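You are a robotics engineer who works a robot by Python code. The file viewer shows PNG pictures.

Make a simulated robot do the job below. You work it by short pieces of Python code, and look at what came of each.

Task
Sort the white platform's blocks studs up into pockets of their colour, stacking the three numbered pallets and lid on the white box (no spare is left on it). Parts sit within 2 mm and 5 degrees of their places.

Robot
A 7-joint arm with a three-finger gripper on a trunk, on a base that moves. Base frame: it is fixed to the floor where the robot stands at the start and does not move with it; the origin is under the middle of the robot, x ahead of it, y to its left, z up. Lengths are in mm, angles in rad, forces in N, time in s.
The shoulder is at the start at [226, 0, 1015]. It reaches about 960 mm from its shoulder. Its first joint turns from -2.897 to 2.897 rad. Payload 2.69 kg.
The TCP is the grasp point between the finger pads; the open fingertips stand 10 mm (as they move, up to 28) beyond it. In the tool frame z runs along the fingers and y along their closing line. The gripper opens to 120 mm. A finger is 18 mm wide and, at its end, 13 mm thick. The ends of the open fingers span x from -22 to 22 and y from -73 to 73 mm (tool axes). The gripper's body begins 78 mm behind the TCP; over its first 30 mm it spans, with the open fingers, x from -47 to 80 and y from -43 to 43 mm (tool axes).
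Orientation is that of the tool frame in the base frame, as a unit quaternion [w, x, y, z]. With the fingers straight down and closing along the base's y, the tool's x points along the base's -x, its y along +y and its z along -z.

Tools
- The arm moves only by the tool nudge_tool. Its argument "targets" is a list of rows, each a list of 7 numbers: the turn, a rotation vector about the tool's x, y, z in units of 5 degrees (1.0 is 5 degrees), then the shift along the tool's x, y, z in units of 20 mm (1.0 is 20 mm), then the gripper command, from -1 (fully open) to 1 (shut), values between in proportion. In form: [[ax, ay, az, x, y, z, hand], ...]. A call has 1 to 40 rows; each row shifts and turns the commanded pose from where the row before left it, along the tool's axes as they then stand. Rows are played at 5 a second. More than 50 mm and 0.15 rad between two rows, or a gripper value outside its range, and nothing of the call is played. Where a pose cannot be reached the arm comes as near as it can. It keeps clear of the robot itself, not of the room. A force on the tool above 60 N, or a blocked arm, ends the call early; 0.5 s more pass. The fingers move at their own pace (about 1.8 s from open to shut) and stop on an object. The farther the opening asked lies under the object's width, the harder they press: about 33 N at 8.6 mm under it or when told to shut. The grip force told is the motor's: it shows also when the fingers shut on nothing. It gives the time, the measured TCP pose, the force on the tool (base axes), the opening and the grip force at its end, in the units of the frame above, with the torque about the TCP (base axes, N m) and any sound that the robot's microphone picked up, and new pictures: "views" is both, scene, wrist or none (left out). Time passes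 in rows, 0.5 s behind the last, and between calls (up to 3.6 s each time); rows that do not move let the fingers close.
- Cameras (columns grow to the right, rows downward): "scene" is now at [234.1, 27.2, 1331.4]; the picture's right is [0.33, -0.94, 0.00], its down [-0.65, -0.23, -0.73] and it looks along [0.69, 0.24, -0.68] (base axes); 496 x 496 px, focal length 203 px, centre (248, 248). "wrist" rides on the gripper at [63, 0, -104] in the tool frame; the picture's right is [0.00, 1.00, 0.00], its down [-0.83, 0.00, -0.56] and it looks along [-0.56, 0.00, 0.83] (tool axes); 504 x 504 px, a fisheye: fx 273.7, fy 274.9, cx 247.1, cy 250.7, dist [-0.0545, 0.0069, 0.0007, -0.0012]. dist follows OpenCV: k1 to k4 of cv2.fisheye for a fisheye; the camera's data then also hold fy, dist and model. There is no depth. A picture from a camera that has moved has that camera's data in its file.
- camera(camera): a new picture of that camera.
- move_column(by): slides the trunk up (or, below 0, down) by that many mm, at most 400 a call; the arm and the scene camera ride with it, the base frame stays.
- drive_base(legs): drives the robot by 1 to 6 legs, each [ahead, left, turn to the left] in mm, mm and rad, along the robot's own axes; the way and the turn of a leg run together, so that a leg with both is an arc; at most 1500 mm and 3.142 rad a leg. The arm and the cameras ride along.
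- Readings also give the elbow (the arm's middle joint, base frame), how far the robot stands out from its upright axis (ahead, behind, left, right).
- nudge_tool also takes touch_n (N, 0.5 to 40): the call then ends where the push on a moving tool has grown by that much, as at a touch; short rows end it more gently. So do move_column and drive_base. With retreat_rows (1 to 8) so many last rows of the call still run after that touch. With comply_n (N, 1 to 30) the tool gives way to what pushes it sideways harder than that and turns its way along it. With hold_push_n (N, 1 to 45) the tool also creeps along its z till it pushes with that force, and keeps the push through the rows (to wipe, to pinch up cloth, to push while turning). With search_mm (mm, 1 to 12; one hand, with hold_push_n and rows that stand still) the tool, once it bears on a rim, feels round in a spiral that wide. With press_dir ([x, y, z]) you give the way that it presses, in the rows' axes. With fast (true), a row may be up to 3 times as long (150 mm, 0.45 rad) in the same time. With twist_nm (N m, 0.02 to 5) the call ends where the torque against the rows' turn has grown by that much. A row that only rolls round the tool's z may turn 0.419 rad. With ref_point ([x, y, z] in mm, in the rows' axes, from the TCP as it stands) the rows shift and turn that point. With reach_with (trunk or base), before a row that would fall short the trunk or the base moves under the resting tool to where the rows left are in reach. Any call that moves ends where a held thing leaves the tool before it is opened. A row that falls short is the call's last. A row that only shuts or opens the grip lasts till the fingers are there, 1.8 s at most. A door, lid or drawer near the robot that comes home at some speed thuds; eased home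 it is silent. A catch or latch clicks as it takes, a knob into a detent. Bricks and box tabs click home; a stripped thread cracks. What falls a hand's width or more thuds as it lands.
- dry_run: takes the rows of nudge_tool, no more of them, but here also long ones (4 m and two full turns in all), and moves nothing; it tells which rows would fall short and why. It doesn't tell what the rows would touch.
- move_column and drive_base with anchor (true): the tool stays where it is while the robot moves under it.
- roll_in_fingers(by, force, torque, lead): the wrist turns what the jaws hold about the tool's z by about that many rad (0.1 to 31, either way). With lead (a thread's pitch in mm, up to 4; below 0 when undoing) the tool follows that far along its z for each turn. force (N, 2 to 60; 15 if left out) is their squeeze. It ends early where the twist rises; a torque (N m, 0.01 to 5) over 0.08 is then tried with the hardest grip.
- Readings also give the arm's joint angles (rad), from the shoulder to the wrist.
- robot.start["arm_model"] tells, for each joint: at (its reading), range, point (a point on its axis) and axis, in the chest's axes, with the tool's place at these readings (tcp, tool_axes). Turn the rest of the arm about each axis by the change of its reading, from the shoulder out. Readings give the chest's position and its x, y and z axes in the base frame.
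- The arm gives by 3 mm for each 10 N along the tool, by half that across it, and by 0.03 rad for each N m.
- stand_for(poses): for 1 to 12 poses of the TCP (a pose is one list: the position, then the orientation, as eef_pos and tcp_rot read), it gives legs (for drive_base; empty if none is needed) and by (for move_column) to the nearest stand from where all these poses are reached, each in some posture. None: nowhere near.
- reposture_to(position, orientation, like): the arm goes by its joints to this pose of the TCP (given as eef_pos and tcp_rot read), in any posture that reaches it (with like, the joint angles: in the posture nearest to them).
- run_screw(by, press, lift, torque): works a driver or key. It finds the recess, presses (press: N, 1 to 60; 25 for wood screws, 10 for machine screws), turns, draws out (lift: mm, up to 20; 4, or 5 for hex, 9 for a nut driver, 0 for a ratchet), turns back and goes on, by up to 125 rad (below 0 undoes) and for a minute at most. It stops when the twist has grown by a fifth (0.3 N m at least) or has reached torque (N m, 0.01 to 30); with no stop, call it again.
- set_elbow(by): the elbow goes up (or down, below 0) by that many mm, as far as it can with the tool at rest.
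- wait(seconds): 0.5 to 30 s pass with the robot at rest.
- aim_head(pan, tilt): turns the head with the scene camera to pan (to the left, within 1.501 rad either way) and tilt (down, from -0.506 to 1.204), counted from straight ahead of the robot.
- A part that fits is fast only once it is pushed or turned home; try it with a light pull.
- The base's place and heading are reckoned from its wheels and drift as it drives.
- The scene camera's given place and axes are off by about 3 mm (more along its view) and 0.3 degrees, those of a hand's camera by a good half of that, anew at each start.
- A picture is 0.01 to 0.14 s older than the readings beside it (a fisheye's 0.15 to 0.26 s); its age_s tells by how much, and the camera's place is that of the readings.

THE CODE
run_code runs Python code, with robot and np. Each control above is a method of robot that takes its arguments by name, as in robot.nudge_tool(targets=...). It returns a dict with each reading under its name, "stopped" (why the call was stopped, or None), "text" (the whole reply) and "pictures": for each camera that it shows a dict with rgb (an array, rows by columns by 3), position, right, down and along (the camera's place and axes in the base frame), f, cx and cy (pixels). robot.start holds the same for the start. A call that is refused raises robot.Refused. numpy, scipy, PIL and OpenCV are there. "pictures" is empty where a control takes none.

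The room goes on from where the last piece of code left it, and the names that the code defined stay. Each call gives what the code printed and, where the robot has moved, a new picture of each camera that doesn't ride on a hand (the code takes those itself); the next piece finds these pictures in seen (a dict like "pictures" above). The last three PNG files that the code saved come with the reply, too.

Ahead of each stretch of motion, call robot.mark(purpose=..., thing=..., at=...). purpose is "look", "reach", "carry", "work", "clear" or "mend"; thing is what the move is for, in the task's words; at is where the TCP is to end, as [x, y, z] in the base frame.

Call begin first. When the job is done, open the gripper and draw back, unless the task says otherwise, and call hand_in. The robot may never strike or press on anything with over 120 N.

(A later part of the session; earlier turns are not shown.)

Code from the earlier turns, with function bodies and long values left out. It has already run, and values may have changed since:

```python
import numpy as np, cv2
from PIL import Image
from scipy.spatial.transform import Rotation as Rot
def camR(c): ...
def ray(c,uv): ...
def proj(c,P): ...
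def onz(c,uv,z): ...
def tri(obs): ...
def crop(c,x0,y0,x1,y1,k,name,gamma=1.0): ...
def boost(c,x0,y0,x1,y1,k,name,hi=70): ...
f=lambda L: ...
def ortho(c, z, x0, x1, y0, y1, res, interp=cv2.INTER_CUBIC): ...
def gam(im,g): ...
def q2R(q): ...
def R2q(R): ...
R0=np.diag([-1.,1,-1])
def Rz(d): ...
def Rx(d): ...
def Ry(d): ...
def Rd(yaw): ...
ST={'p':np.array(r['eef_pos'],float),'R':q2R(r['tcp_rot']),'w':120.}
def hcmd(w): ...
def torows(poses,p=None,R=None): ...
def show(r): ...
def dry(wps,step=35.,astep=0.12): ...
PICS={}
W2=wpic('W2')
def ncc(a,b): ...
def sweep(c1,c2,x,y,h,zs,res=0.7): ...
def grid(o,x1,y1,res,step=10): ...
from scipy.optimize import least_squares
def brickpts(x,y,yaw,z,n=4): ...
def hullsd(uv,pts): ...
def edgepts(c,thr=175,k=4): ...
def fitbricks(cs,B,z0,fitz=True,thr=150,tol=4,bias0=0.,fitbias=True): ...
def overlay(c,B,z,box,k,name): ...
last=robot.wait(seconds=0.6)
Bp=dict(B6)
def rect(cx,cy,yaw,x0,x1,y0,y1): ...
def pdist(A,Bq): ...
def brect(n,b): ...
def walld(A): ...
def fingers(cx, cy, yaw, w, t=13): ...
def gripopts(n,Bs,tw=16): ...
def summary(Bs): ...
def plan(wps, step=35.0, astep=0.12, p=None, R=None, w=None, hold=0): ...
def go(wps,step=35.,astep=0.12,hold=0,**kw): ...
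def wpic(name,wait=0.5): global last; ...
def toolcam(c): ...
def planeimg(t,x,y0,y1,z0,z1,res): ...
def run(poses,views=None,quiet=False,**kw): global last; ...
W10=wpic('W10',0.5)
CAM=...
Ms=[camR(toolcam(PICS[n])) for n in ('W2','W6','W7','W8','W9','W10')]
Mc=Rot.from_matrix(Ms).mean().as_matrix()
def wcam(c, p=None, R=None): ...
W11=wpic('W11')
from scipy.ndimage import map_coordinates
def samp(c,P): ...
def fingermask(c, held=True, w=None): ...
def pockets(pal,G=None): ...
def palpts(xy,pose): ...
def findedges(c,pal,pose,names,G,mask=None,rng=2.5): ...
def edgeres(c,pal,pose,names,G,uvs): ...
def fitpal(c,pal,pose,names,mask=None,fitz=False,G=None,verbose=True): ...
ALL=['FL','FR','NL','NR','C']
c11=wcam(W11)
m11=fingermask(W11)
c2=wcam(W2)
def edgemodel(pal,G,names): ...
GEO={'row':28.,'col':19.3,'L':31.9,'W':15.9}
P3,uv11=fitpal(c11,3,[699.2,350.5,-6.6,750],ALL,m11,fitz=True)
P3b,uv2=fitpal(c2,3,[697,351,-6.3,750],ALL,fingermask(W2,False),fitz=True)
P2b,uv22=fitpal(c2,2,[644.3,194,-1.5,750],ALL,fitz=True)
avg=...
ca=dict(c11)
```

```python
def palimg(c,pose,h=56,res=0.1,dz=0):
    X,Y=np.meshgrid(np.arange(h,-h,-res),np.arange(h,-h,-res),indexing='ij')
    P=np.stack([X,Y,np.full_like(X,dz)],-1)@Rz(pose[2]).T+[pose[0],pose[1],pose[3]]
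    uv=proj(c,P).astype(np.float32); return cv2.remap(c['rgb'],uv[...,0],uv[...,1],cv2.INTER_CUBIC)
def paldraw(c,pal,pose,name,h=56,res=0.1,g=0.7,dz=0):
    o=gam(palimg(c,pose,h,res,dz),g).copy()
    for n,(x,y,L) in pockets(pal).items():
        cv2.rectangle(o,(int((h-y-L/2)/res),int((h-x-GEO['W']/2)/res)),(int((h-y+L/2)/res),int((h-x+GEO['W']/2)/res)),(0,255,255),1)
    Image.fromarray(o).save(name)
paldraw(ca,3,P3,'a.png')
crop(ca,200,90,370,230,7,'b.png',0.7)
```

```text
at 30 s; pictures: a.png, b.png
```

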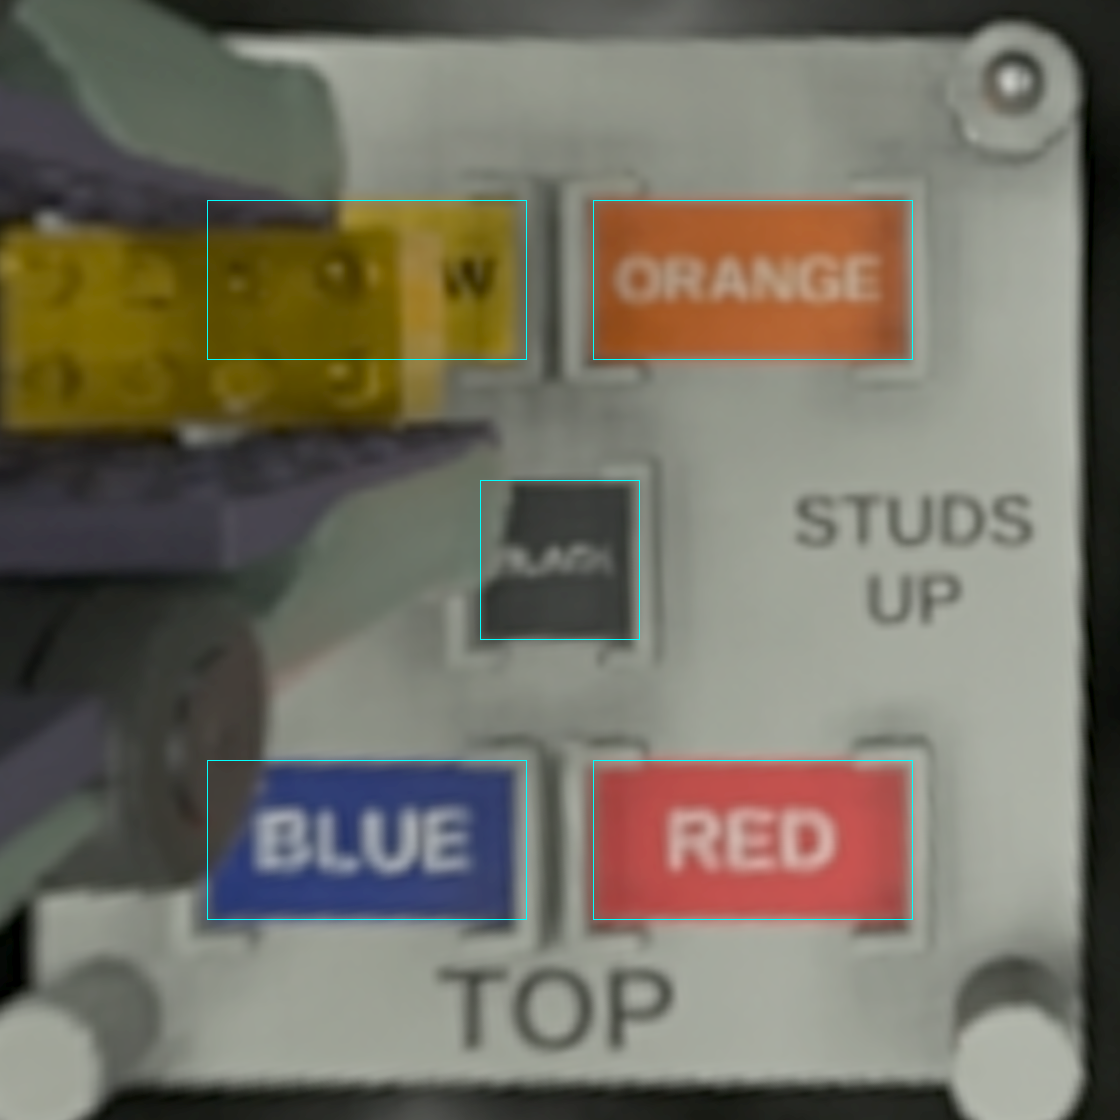

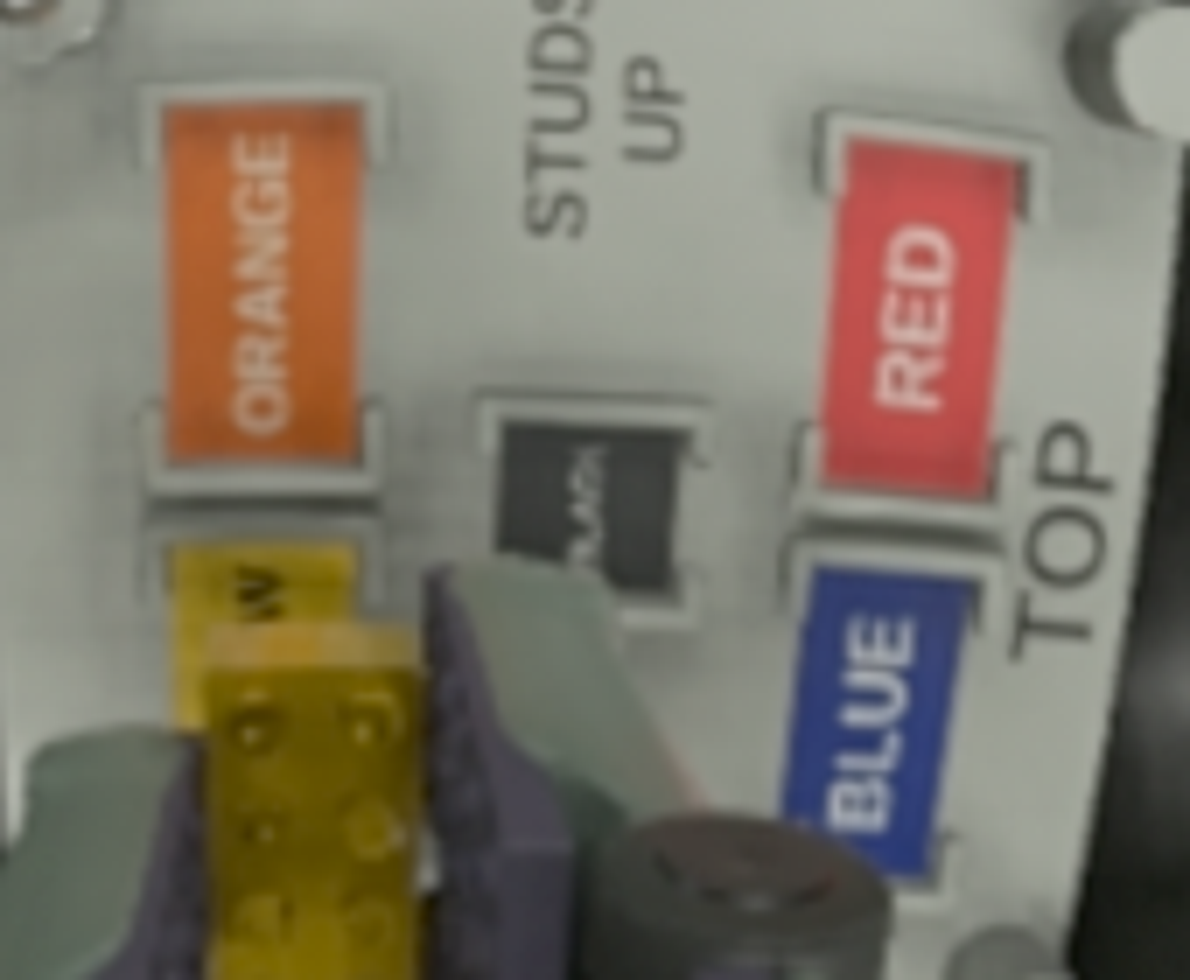

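```python
GEO={'row':28.,'col':19.3,'L':31.8,'W':15.8}
def tbrick(x,y,yaw,zb,n=4):
    # brick in the tool frame, bottom at tool z=zb
    q=brickpts(0,0,yaw,0,n); return np.c_[q[:,0]+x,q[:,1]+y,zb-q[:,2]]
def heldfit(c,zb,x0=0.,n=4,yaw=0.,verbose=True):
    # near-bottom and far-top edge against a light ground, and sides
    cam=dict(CAM); cam['rgb']=c['rgb']; hl=(n*8-0.2)/2 if yaw==0 else 7.9; hw=7.9 if yaw==0 else 15.9
    out=[]
    for s,z in((1,zb),(-1,zb-9.6)):
        ts=np.arange(-4,4,0.05); vals=[]
        for y in ((-6.8,-1,0,1,6.8) if s<0 else np.linspace(-5,5,7)):
            P=np.c_[x0+s*(hl+ts),np.full(len(ts),y),np.full(len(ts),z)]
            col,uv=samp(cam,P); g=col[:,2]; a=g[:15].mean(); b=g[-10:].mean()
            if b-a<80: continue
            f=(g-a)/(b-a); j=np.where((f[:-1]<0.5)&(f[1:]>=0.5))[0]
            if len(j)==1: vals.append(x0+s*ts[j[0]])
        out.append(np.median(vals) if vals else np.nan)
    if verbose: print('held x from near, far edge',np.round(out,2))
    return out
for nm in('W8','W9'):
    c=PICS[nm]; cc=wcam(c); sub={n:Bp[n] for n in('K','Y1','O1','R1','B3')}
    o=fitbricks([cc],sub,827.,fitz=True,bias0=-0.4,fitbias=False); print(nm,'floor in tool',c['tcp'][2]-o[1],o[2:])
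for nm in('W9','W10'): heldfit(PICS[nm],31.0)
def pocketpose(P,pal,name):
    x,y,_=pockets(pal)[name]; return palpts(np.array([[x,y]]),P)[0]
pk=pocketpose(P3,3,'FL'); print(pk, W11['Rt'].T@(pk-W11['tcp']), np.degrees(Rot.from_matrix(W11['Rt']@R0.T).as_rotvec()))
cam=dict(CAM); cam['rgb']=W10['rgb']
for x in (-14,-13,-12,-2,0,2,14):
    ys=np.arange(-12,12,0.1); col,uv=samp(cam,np.c_[np.full(len(ys),x),ys,np.full(len(ys),21.4)]); g=col[:,2]>150
    print(x,ys[np.where(g[:-1]!=g[1:])[0]])
```

```text
W8 floor in tool 28.37044166809062 (np.float64(-0.4000153123980177), np.float64(0.3220975138948389))
W9 floor in tool 32.37440995560405 (np.float64(-0.40001261127415666), np.float64(0.32159615693397153))
held x from near, far edge [0.25 1.6 ]
held x from near, far edge [0.2 1.6]
[729.72 366.24 750.54] [ 1.3  -5.01 54.84] [ 0.13  0.38 83.84]
-14 [-9.4 -7.7]
-13 [-9.4 -7.8]
-12 [-9.3 -7.8]
-2 []
0 [7.3 9.2]
2 [7.2 9.3]
14 [-7.7]
at 30 s; pictures: none, as the robot has not moved
```

```python
def yawof(R): 
    M=R@R0.T; return np.degrees(np.arctan2(M[1,0],M[0,0]))
def wrap(a,m=180.): return (a+m/2)%m-m/2
def aim(c,P,pal,name,held,ends=False):
    # shift (world) and turn that bring the held block's underside onto the pocket floor
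    pk=pocketpose(P,pal,name); dy=wrap(P[2]+(0 if ends else 90)-yawof(c['Rt']))
    d=pk-(c['tcp']+Rz(dy)@c['Rt']@np.array(held)); return d,dy
HELD=[0.1,-0.25,32.4]
d,dy=aim(W11,P3,3,'FL',HELD); print(d,dy)
r=go([(ST['p']+d+[0,0,5.5],Rz(dy)@ST['R'],None)],step=8)
W12=wpic('W12'); show(last)
c=wcam(W12); P3,uv=fitpal(c,3,P3,ALL,fingermask(W12),fitz=True)
print(aim(W12,P3,3,'FL',HELD))
crop(W12,185,130,315,270,8,'a.png',0.7)
```

```text
[  4.47  -1.76 -22.46] -0.535691824045955
t 30.9 pos [729.6, 364.9, 788.8] err [-1.17  1.16 -0.24] rot err [-0.25 -0.07  0.03] F [-0.9, -1.0, 0.9] w 16.0 g 15.9 stop None
   q [-1.496, 1.672, 1.593, 2.238, 1.503, 1.485, 0.946] elbow [440.3, 583.1, 1051.0] []
t 31.4 pos [729.7, 364.9, 788.9] err [-1.07  1.16 -0.14] rot err [-0.25 -0.07  0.03] F [-0.6, 0.1, -1.0] w 16.0 g 15.7 stop None
   q [-1.496, 1.672, 1.593, 2.238, 1.504, 1.485, 0.946] elbow [440.3, 583.1, 1051.0] []
pal [699.13 349.1   -6.86 751.1 ] n 68 ends 16 rms 0.1
(array([-0.73,  0.29, -5.41]), np.float64(-0.05146284930964384))
at 31 s; pictures: scene, a.png
```

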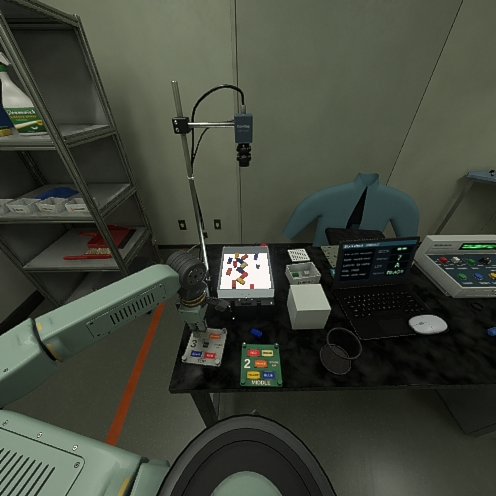

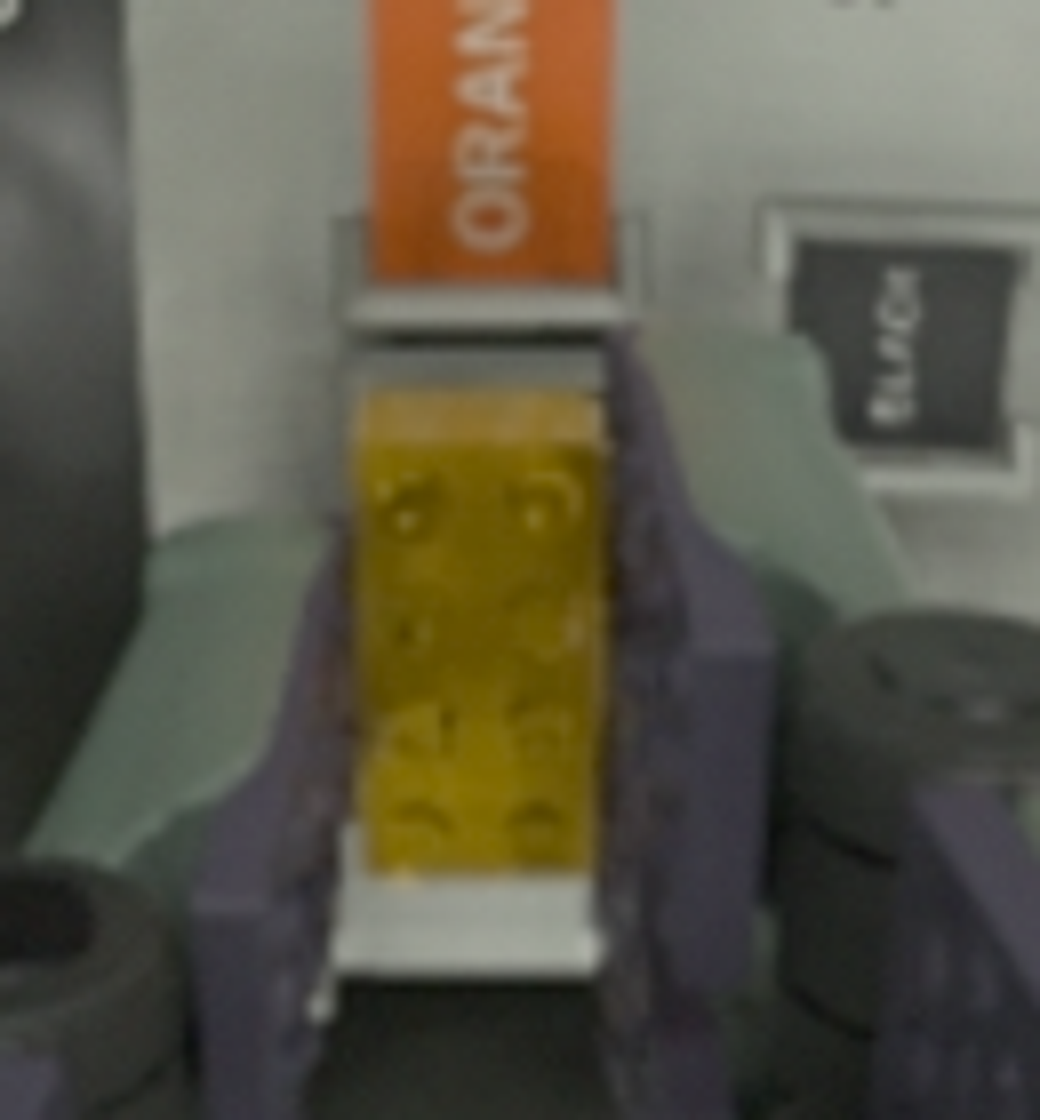

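```python
d,dy=aim(W12,P3,3,'FL',HELD)
r=go([(ST['p']+[d[0],d[1],-1.2],Rz(dy)@ST['R'],None)],step=8)
W13=wpic('W13'); show(last)
c=wcam(W13); P3,uv=fitpal(c,3,P3,ALL,fingermask(W13),fitz=True)
print(aim(W13,P3,3,'FL',HELD))
crop(W13,185,130,315,270,8,'a.png',0.7)
```

```text
t 31.8 pos [729.0, 364.7, 787.0] err [-1.04  0.67 -0.84] rot err [-0.25 -0.07  0.08] F [-0.2, 0.5, -0.1] w 16.0 g 16.5 stop None
   q [-1.497, 1.672, 1.595, 2.241, 1.506, 1.484, 0.946] elbow [439.6, 582.0, 1051.3] []
t 32.3 pos [729.0, 364.8, 787.0] err [-1.04  0.77 -0.84] rot err [-0.25 -0.07  0.08] F [0.0, -0.2, -0.4] w 16.0 g 16.0 stop None
   q [-1.497, 1.672, 1.595, 2.241, 1.506, 1.484, 0.946] elbow [439.6, 582.0, 1051.3] []
pal [699.46 349.06  -6.96 750.17] n 67 ends 15 rms 0.12
(array([ 0.32,  0.3 , -4.43]), np.float64(-0.15164793997020354))
at 32 s; pictures: scene, a.png
```

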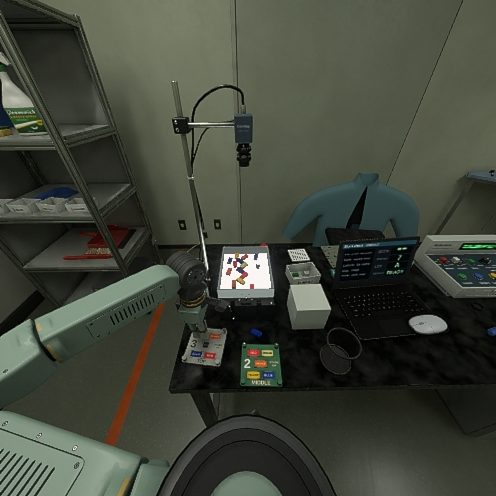

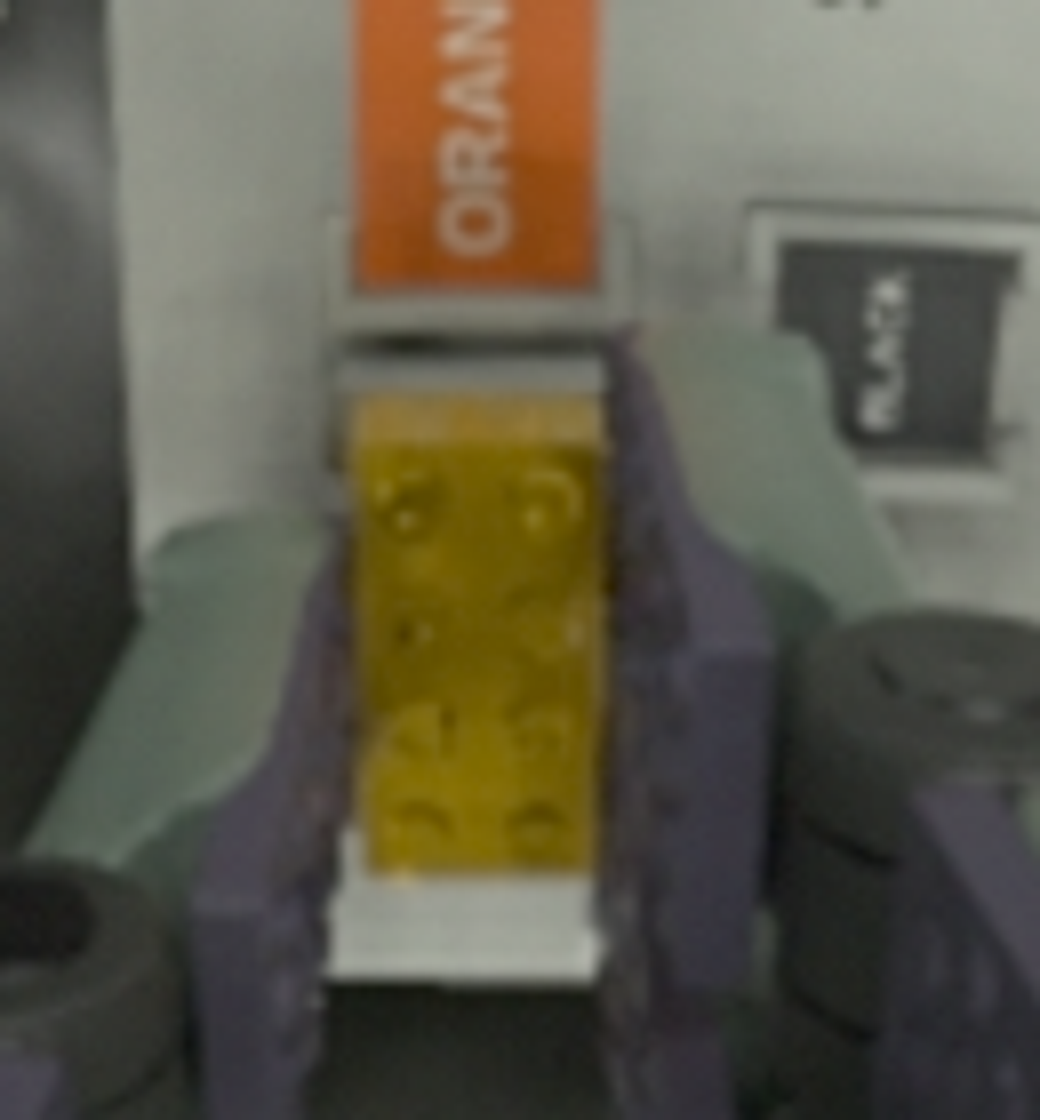

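```python
def lower(dxy,depth,touch=2.5,rate=0.9,dyaw=0.):
    p=ST['p'].copy(); n=int(np.ceil(depth/rate)); R=Rz(dyaw)@ST['R']
    return run([(p+[dxy[0],dxy[1],-rate*(i+1)],R,ST['w']) for i in range(n)],touch_n=touch)
r=lower([0.25,0.25],8,dyaw=-0.1)
W14=wpic('W14'); show(last); print(last['mean force'],ST['p'])
c=wcam(W14); P3,uv=fitpal(c,3,P3,ALL,fingermask(W14),fitz=True)
print(aim(W14,P3,3,'FL',HELD))
crop(W14,185,130,315,270,8,'a.png',0.7)
```

```text
t 34.4 pos [731.2, 366.3, 778.6] err [ 0.91  2.02 -1.14] rot err [-0.25 -0.07  0.18] F [-0.7, 0.0, -0.5] w 16.0 g 16.3 stop None
   q [-1.494, 1.663, 1.614, 2.234, 1.524, 1.475, 0.948] elbow [442.3, 582.8, 1046.1] []
t 34.9 pos [731.2, 366.3, 778.6] err [ 0.91  2.02 -1.14] rot err [-0.25 -0.07  0.18] F [0.4, 0.1, 0.0] w 16.0 g 16.3 stop None
   q [-1.494, 1.663, 1.614, 2.234, 1.524, 1.475, 0.948] elbow [442.3, 582.8, 1046.1] []
[0.34, 0.04, 0.02] [730.29 364.28 779.74]
pal [699.84 349.45  -6.97 748.86] n 69 ends 17 rms 0.19
(array([-1.5 , -0.82,  2.65]), np.float64(-0.15904926736673985))
at 35 s; pictures: scene, a.png
```

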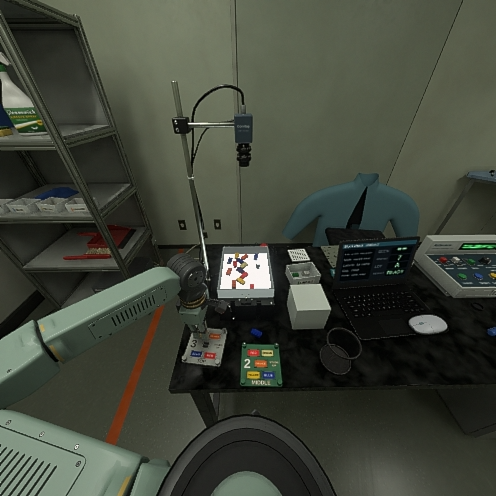

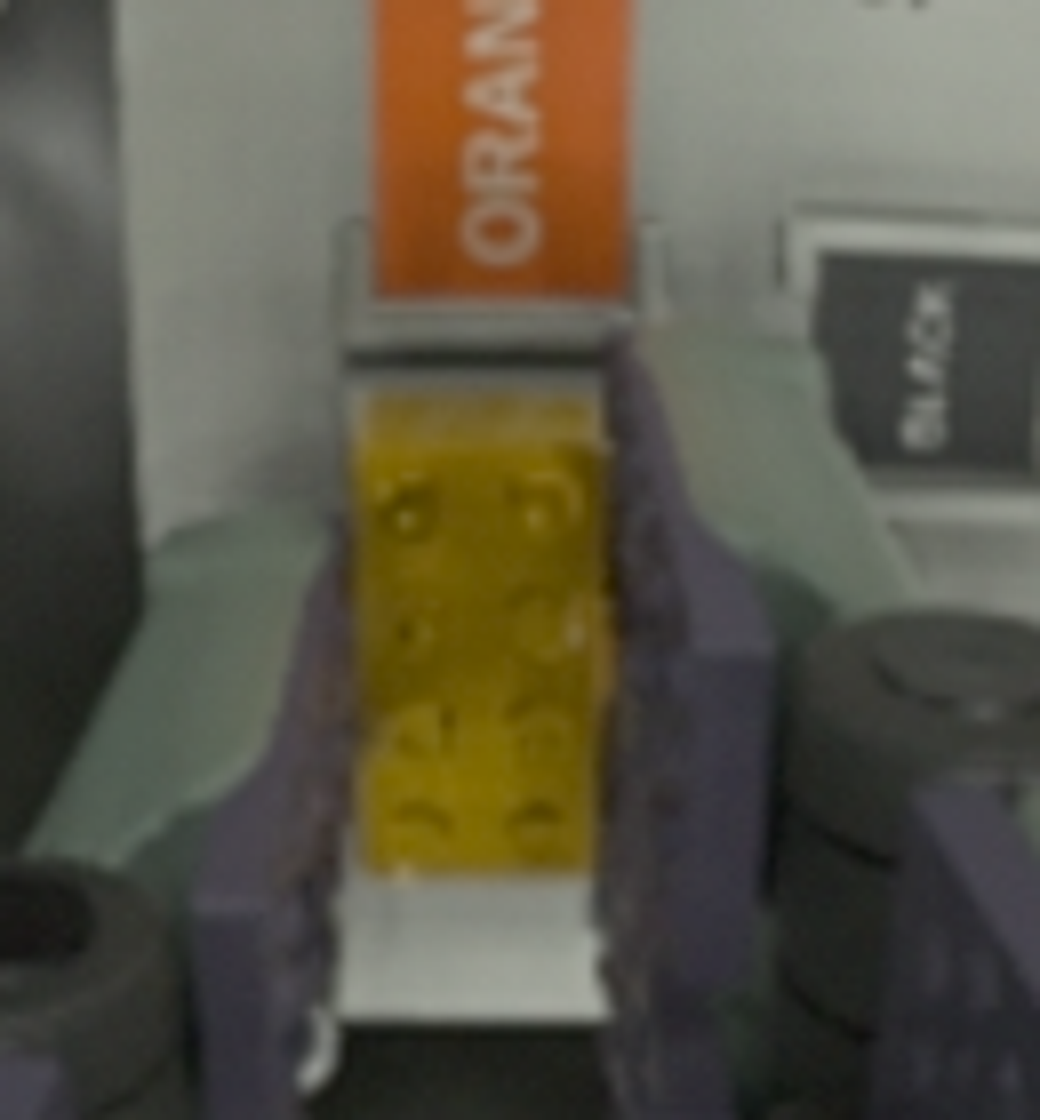

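```python
obs=[]
for nm,P_,hd in(('W2',P3b,False),('W11',[699.66,350.33,-6.7,750.5],True),('W12',[699.13,349.1,-6.86,751.1],True),('W13',[699.46,349.06,-6.96,750.17],True),('W14',[699.84,349.45,-6.97,748.86],True)):
    c=PICS[nm]; P_,uv=fitpal(wcam(c),3,P_,ALL,fingermask(c,hd),fitz=True,verbose=False); obs.append((c,uv))
def jres(x):
    G=dict(zip(GEO,x[4:8])); o=[]
    for i,(c,uv) in enumerate(obs):
        e=x[8+6*i:14+6*i]; cc=wcam(c,c['tcp']+e[:3],Rot.from_rotvec(np.radians(e[3:])).as_matrix()@c['Rt'])
        o+= [edgeres(cc,3,x[:4],ALL,G,uv)/0.15/2,e[:3]/0.5,e[3:]/0.15]
    o.append([(G['L']-G['W']-16)/0.1])
    return np.concatenate(o)
so=least_squares(jres,np.r_[699,350,-6.8,745,29,20,33,16.5,np.zeros(30)],loss='soft_l1')
J=so.jac; sd=np.sqrt(np.diag(np.linalg.inv(J.T@J)))
print(so.x[:8],sd[:8]); print(so.x[8:].reshape(5,6))
```

```text
[698.92 351.25  -6.84 746.32  28.71  19.77  31.56  16.16] [0.36 0.66 0.1  1.79 0.31 0.23 0.43 0.18]
[[ 0.85 -2.3   0.9   0.    0.01 -0.44]
 [-0.33 -0.69 -0.32 -0.05  0.01 -0.08]
 [ 0.28  0.41 -0.97  0.04 -0.06 -0.02]
 [-0.09  0.51 -0.15  0.01 -0.04  0.06]
 [-0.4   0.24  0.78 -0.03  0.04  0.09]]
at 35 s; pictures: none, as the robot has not moved
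```

```python
r=go([(ST['p']+[-1.3,1.5,0],None,None)],step=8)
W15=wpic('W15'); show(last)
c=wcam(W15); P3,uv=fitpal(c,3,P3,ALL,fingermask(W15),fitz=True)
print(aim(W15,P3,3,'FL',HELD))
crop(W15,205,140,295,230,12,'a.png',0.7)
```

```text
t 35.5 pos [728.3, 367.8, 779.8] err [-0.69  2.02  0.06] rot err [-0.26 -0.23  0.18] F [0.5, 0.0, 1.7] w 16.0 g 16.0 stop None
   q [-1.501, 1.663, 1.614, 2.239, 1.524, 1.473, 0.951] elbow [440.1, 583.4, 1048.3] []
t 36.0 pos [728.2, 367.8, 779.8] err [-0.79  2.02  0.06] rot err [-0.33 -0.14  0.18] F [-0.9, -0.4, 0.4] w 16.0 g 16.1 stop None
   q [-1.499, 1.663, 1.614, 2.239, 1.524, 1.475, 0.949] elbow [440.1, 583.4, 1048.3] []
pal [698.74 350.06  -6.85 750.14] n 67 ends 16 rms 0.13
(array([ 0.33, -1.6 ,  2.74]), np.float64(-0.04341630843492794))
at 36 s; pictures: scene, a.png
```

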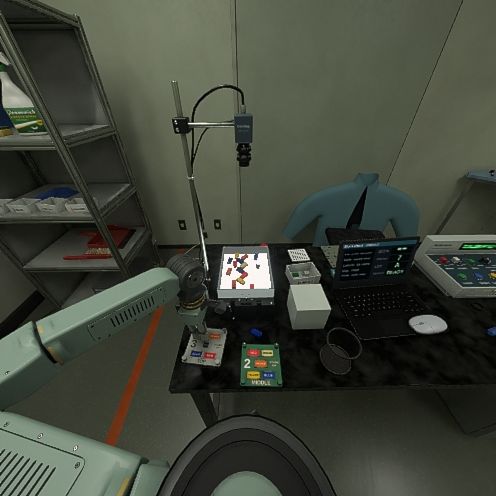

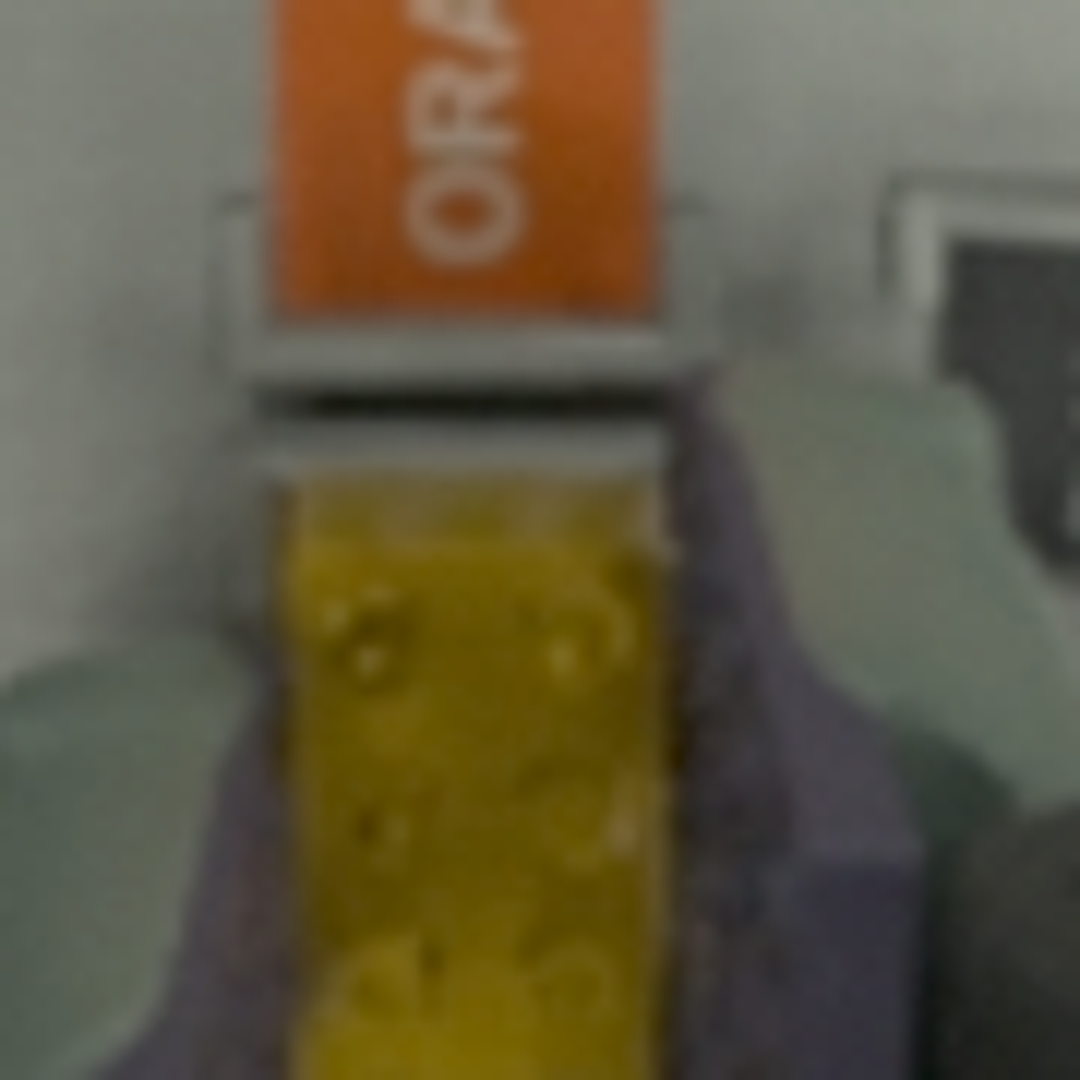

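```python
r=lower([0.1,0.4],9)
W16=wpic('W16'); show(last); print(last['mean force'],ST['p'])
c=wcam(W16); P3,uv=fitpal(c,3,P3,ALL,fingermask(W16),fitz=True)
print(aim(W16,P3,3,'FL',HELD))
crop(W16,205,140,295,230,12,'a.png',0.7)
```

```text
STOPPED stopped in row 2: the force on the tool changed by as much as was asked; the commanded pose now lies on the row's line, as far along as the tool got
t 36.9 pos [728.3, 367.8, 779.8] err [-0.76  1.74  0.69] rot err [-0.33 -0.14  0.18] F [1.2, 0.1, 0.3] w 16.0 g 16.4 stop stopped in row 2: the force on the tool changed by as much as was asked; the commanded pose now lies on the row's line, as far along as the tool got
   q [-1.499, 1.663, 1.614, 2.239, 1.524, 1.475, 0.949] elbow [440.1, 583.4, 1048.3] []
t 37.4 pos [728.3, 367.8, 779.8] err [-0.76  1.74  0.69] rot err [-0.33 -0.14  0.18] F [0.2, -0.3, 0.1] w 16.0 g 16.2 stop None
   q [-1.499, 1.663, 1.614, 2.239, 1.524, 1.475, 0.949] elbow [440.1, 583.4, 1048.3] []
[0.28, 0.14, 0.26] [729.06 366.06 779.11]
pal [698.8  350.11  -6.82 750.15] n 67 ends 16 rms 0.13
(array([ 0.28, -1.53,  2.75]), np.float64(-0.013500876587443145))
at 37 s; pictures: scene, a.png
```

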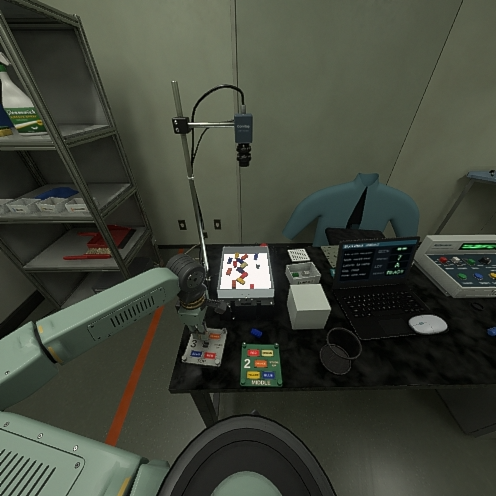

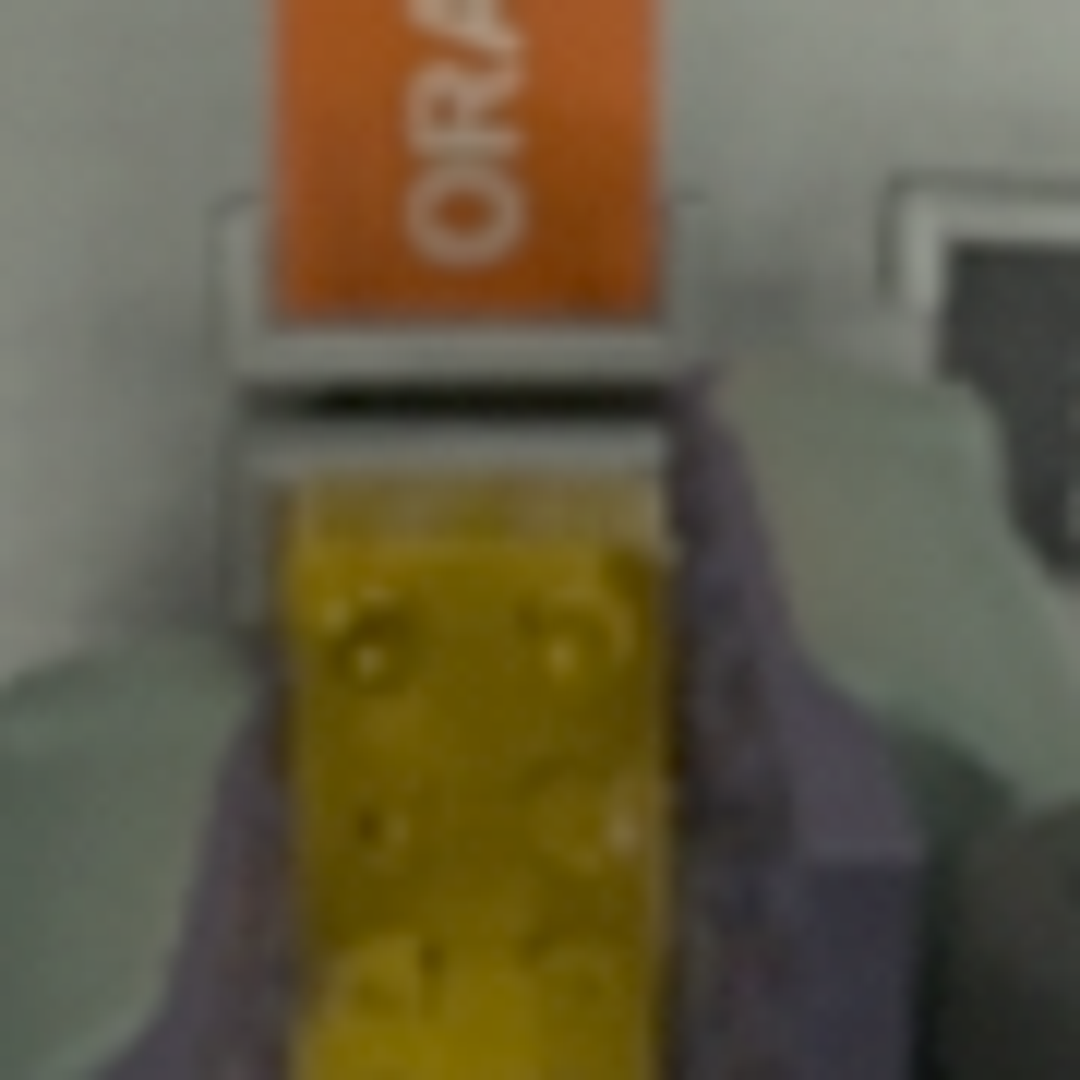

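```python
r=go([(ST['p']+[0,0,-1.5],None,None)],step=8)
W17=wpic('W17'); show(last); print(last['mean force'],ST['p'],last['torque'])
c=wcam(W17); P3,uv=fitpal(c,3,P3,ALL,fingermask(W17),fitz=True)
print(aim(W17,P3,3,'FL',HELD))
crop(W17,205,140,295,230,12,'a.png',0.7)
```

```text
t 37.8 pos [730.4, 367.6, 779.4] err [1.34 1.54 1.79] rot err [-0.33 -0.14  0.18] F [0.3, 0.7, 0.7] w 16.0 g 16.0 stop None
   q [-1.501, 1.663, 1.616, 2.238, 1.525, 1.473, 0.953] elbow [440.1, 583.4, 1048.3] []
t 38.3 pos [730.5, 367.3, 779.4] err [1.44 1.24 1.79] rot err [-0.33 -0.14  0.18] F [-1.2, 0.3, 3.1] w 16.0 g 16.0 stop None
   q [-1.499, 1.663, 1.616, 2.238, 1.525, 1.473, 0.951] elbow [440.1, 583.4, 1048.3] []
[0.42, 1.28, 3.18] [729.06 366.06 777.61] [-0.01, 0.03, 0.01]
pal [700.97 348.79  -6.9  750.57] n 67 ends 16 rms 0.09
(array([ 0.27, -2.4 ,  3.57]), np.float64(-0.09432411982037081))
at 38 s; pictures: scene, a.png
```

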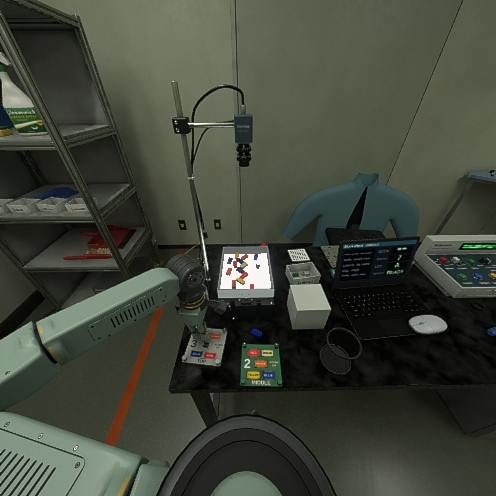

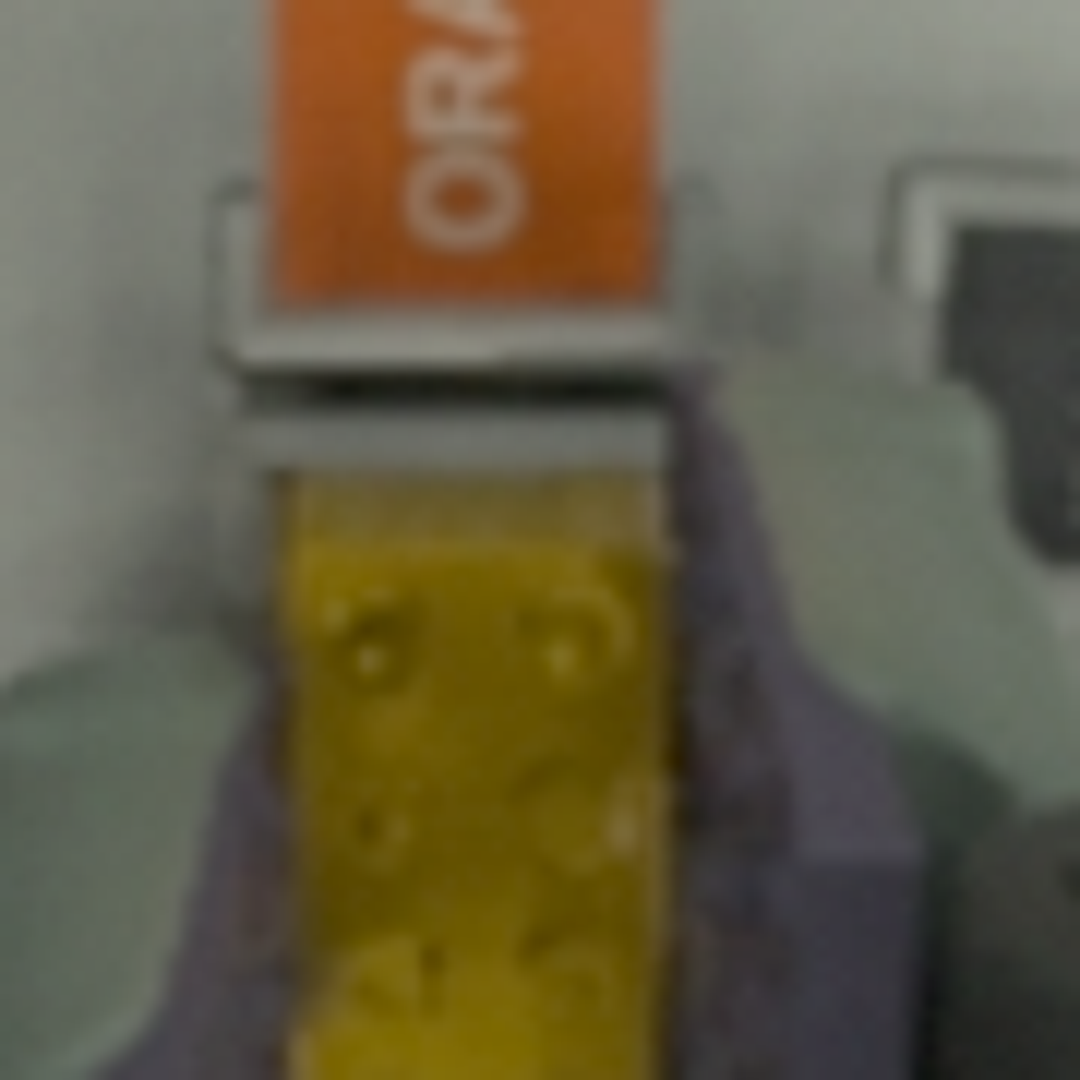

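```python
def avgpic(n=8):
    return np.mean([robot.camera(camera='wrist')['pictures']['wrist']['rgb'].astype(float) for _ in range(n)],0).astype(np.uint8)
def toolimg(rgb,z,x0,x1,y0,y1,res,step=5,g=0.75,lines=False):
    X,Y=np.meshgrid(np.arange(x1,x0,-res),np.arange(y0,y1,res),indexing='ij')
    uv=proj(CAM,np.stack([X,Y,np.full_like(X,z,dtype=float)],-1)).astype(np.float32)
    o=gam(cv2.remap(rgb,uv[...,0],uv[...,1],cv2.INTER_CUBIC),g).copy()
    for x in np.arange(np.ceil(x0/step)*step,x1,step):
        rr=int(round((x1-x)/res)); cv2.line(o,(0,rr),(o.shape[1] if lines else 14,rr),(0,255,255),1); cv2.putText(o,str(int(x)),(16,rr+4),0,0.45,(0,255,255),1)
    for y in np.arange(np.ceil(y0/step)*step,y1,step):
        cc=int(round((y-y0)/res)); cv2.line(o,(cc,0),(cc,o.shape[0] if lines else 14),(0,255,255),1); cv2.putText(o,str(int(y)),(cc-8,28),0,0.45,(0,255,255),1)
    return o
A17=avgpic(10)
Image.fromarray(toolimg(A17,32.4,-25,80,-30,90,0.1)).save('a.png')
import matplotlib; matplotlib.use('Agg')
```

```text
Traceback (most recent call last):
  File "code40", line 15, in <module>
    import matplotlib; matplotlib.use('Agg')
    ^^^^^^^^^^^^^^^^^
ModuleNotFoundError: No module named 'matplotlib'
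at 38 s; pictures: a.png
```

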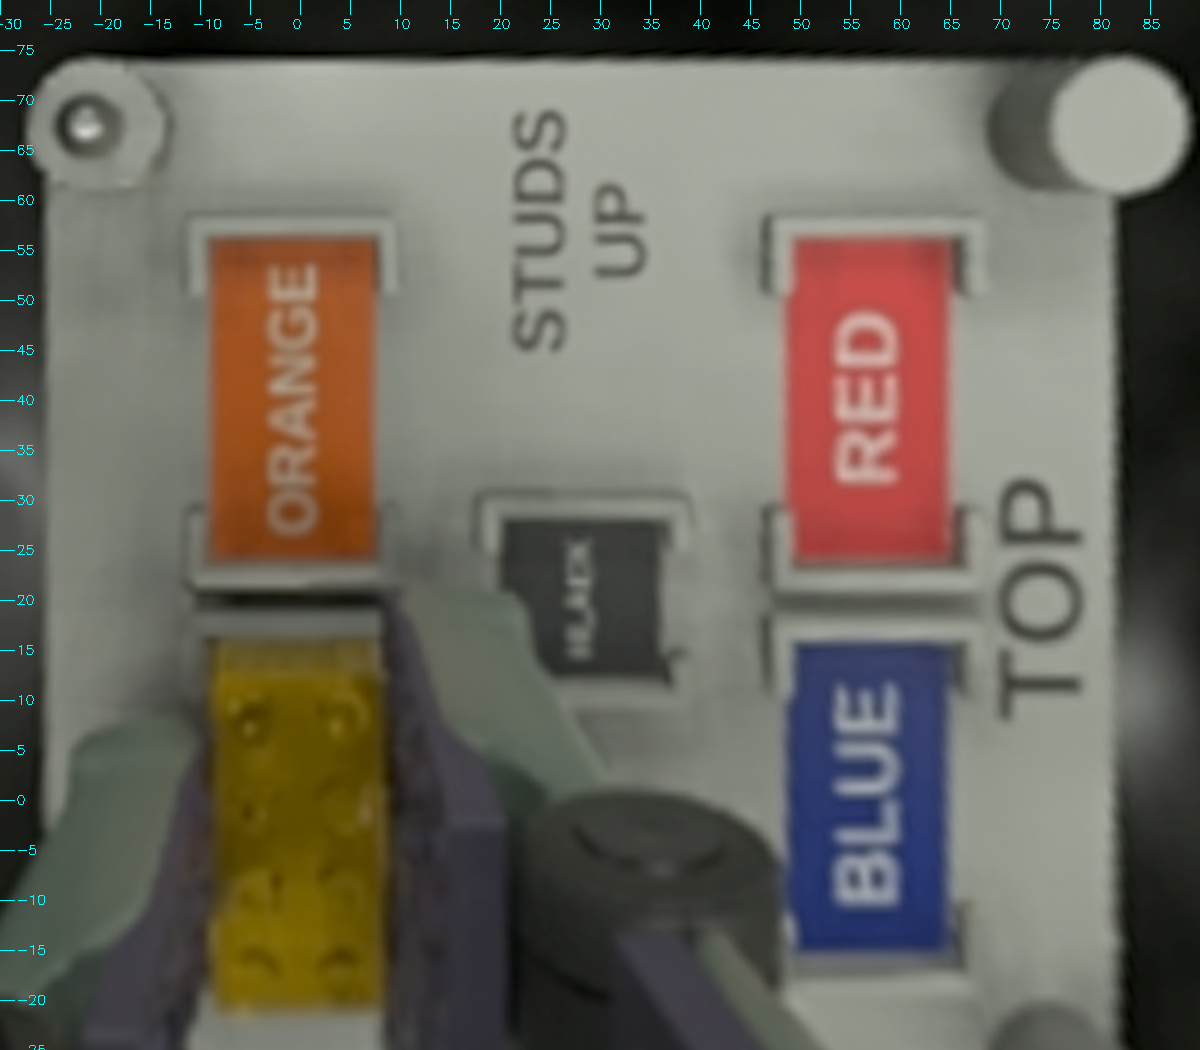

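```python
GEO={'row':29.4,'col':20.15,'L':32.8,'W':16.6}
c=wcam(W17); P3,uv=fitpal(c,3,[701,352,-6.9,744],ALL,fingermask(W17),fitz=True); print(aim(W17,P3,3,'FL',HELD))
r=go([(ST['p']+[0.45,0.5,1.2],None,None)],step=8)
r=lower([0,0],7,touch=3.5,rate=0.8)
W18=wpic('W18'); show(last); print(last['mean force'],ST['p'],last['torque'])
c=wcam(W18); P3,uv=fitpal(c,3,P3,ALL,fingermask(W18),fitz=True)
print(aim(W18,P3,3,'FL',HELD))
Image.fromarray(toolimg(avgpic(4),32.4,-25,80,-30,90,0.1)).save('a.png')
```

```text
pal [699.95 351.12  -6.9  743.83] n 67 ends 16 rms 0.07
(array([ 0.74,  0.61, -3.17]), np.float64(-0.09425401763574826))
t 38.8 pos [730.5, 368.1, 779.3] err [0.99 1.54 0.49] rot err [-0.33 -0.14  0.18] F [0.5, 0.0, 0.5] w 16.0 g 16.2 stop None
   q [-1.503, 1.663, 1.616, 2.236, 1.525, 1.473, 0.955] elbow [440.1, 583.4, 1048.3] []
STOPPED stopped in row 6: the force on the tool changed by as much as was asked; the commanded pose now lies on the row's line, as far along as the tool got
t 40.5 pos [729.9, 368.0, 776.8] err [0.39 1.44 0.  ] rot err [-0.33 -0.14  0.18] F [0.6, 0.1, -0.2] w 16.0 g 16.1 stop stopped in row 6: the force on the tool changed by as much as was asked; the commanded pose now lies on the row's line, as far along as the tool got
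   q [-1.501, 1.66, 1.623, 2.236, 1.532, 1.47, 0.955] elbow [438.4, 581.1, 1047.5] []
t 41.0 pos [730.0, 368.0, 776.8] err [0.49 1.44 0.  ] rot err [-0.33 -0.14  0.18] F [0.1, 0.0, 0.4] w 16.0 g 15.5 stop None
   q [-1.501, 1.66, 1.623, 2.236, 1.532, 1.47, 0.955] elbow [438.4, 581.1, 1047.5] []
[0.05, 0.11, 0.07] [729.51 366.56 776.8 ] [0.0, 0.0, -0.03]
pal [698.84 350.88  -6.94 743.97] n 69 ends 17 rms 0.08
(array([ 0.14, -0.35, -0.43]), np.float64(-0.12610053399704668))
at 41 s; pictures: scene, a.png
```

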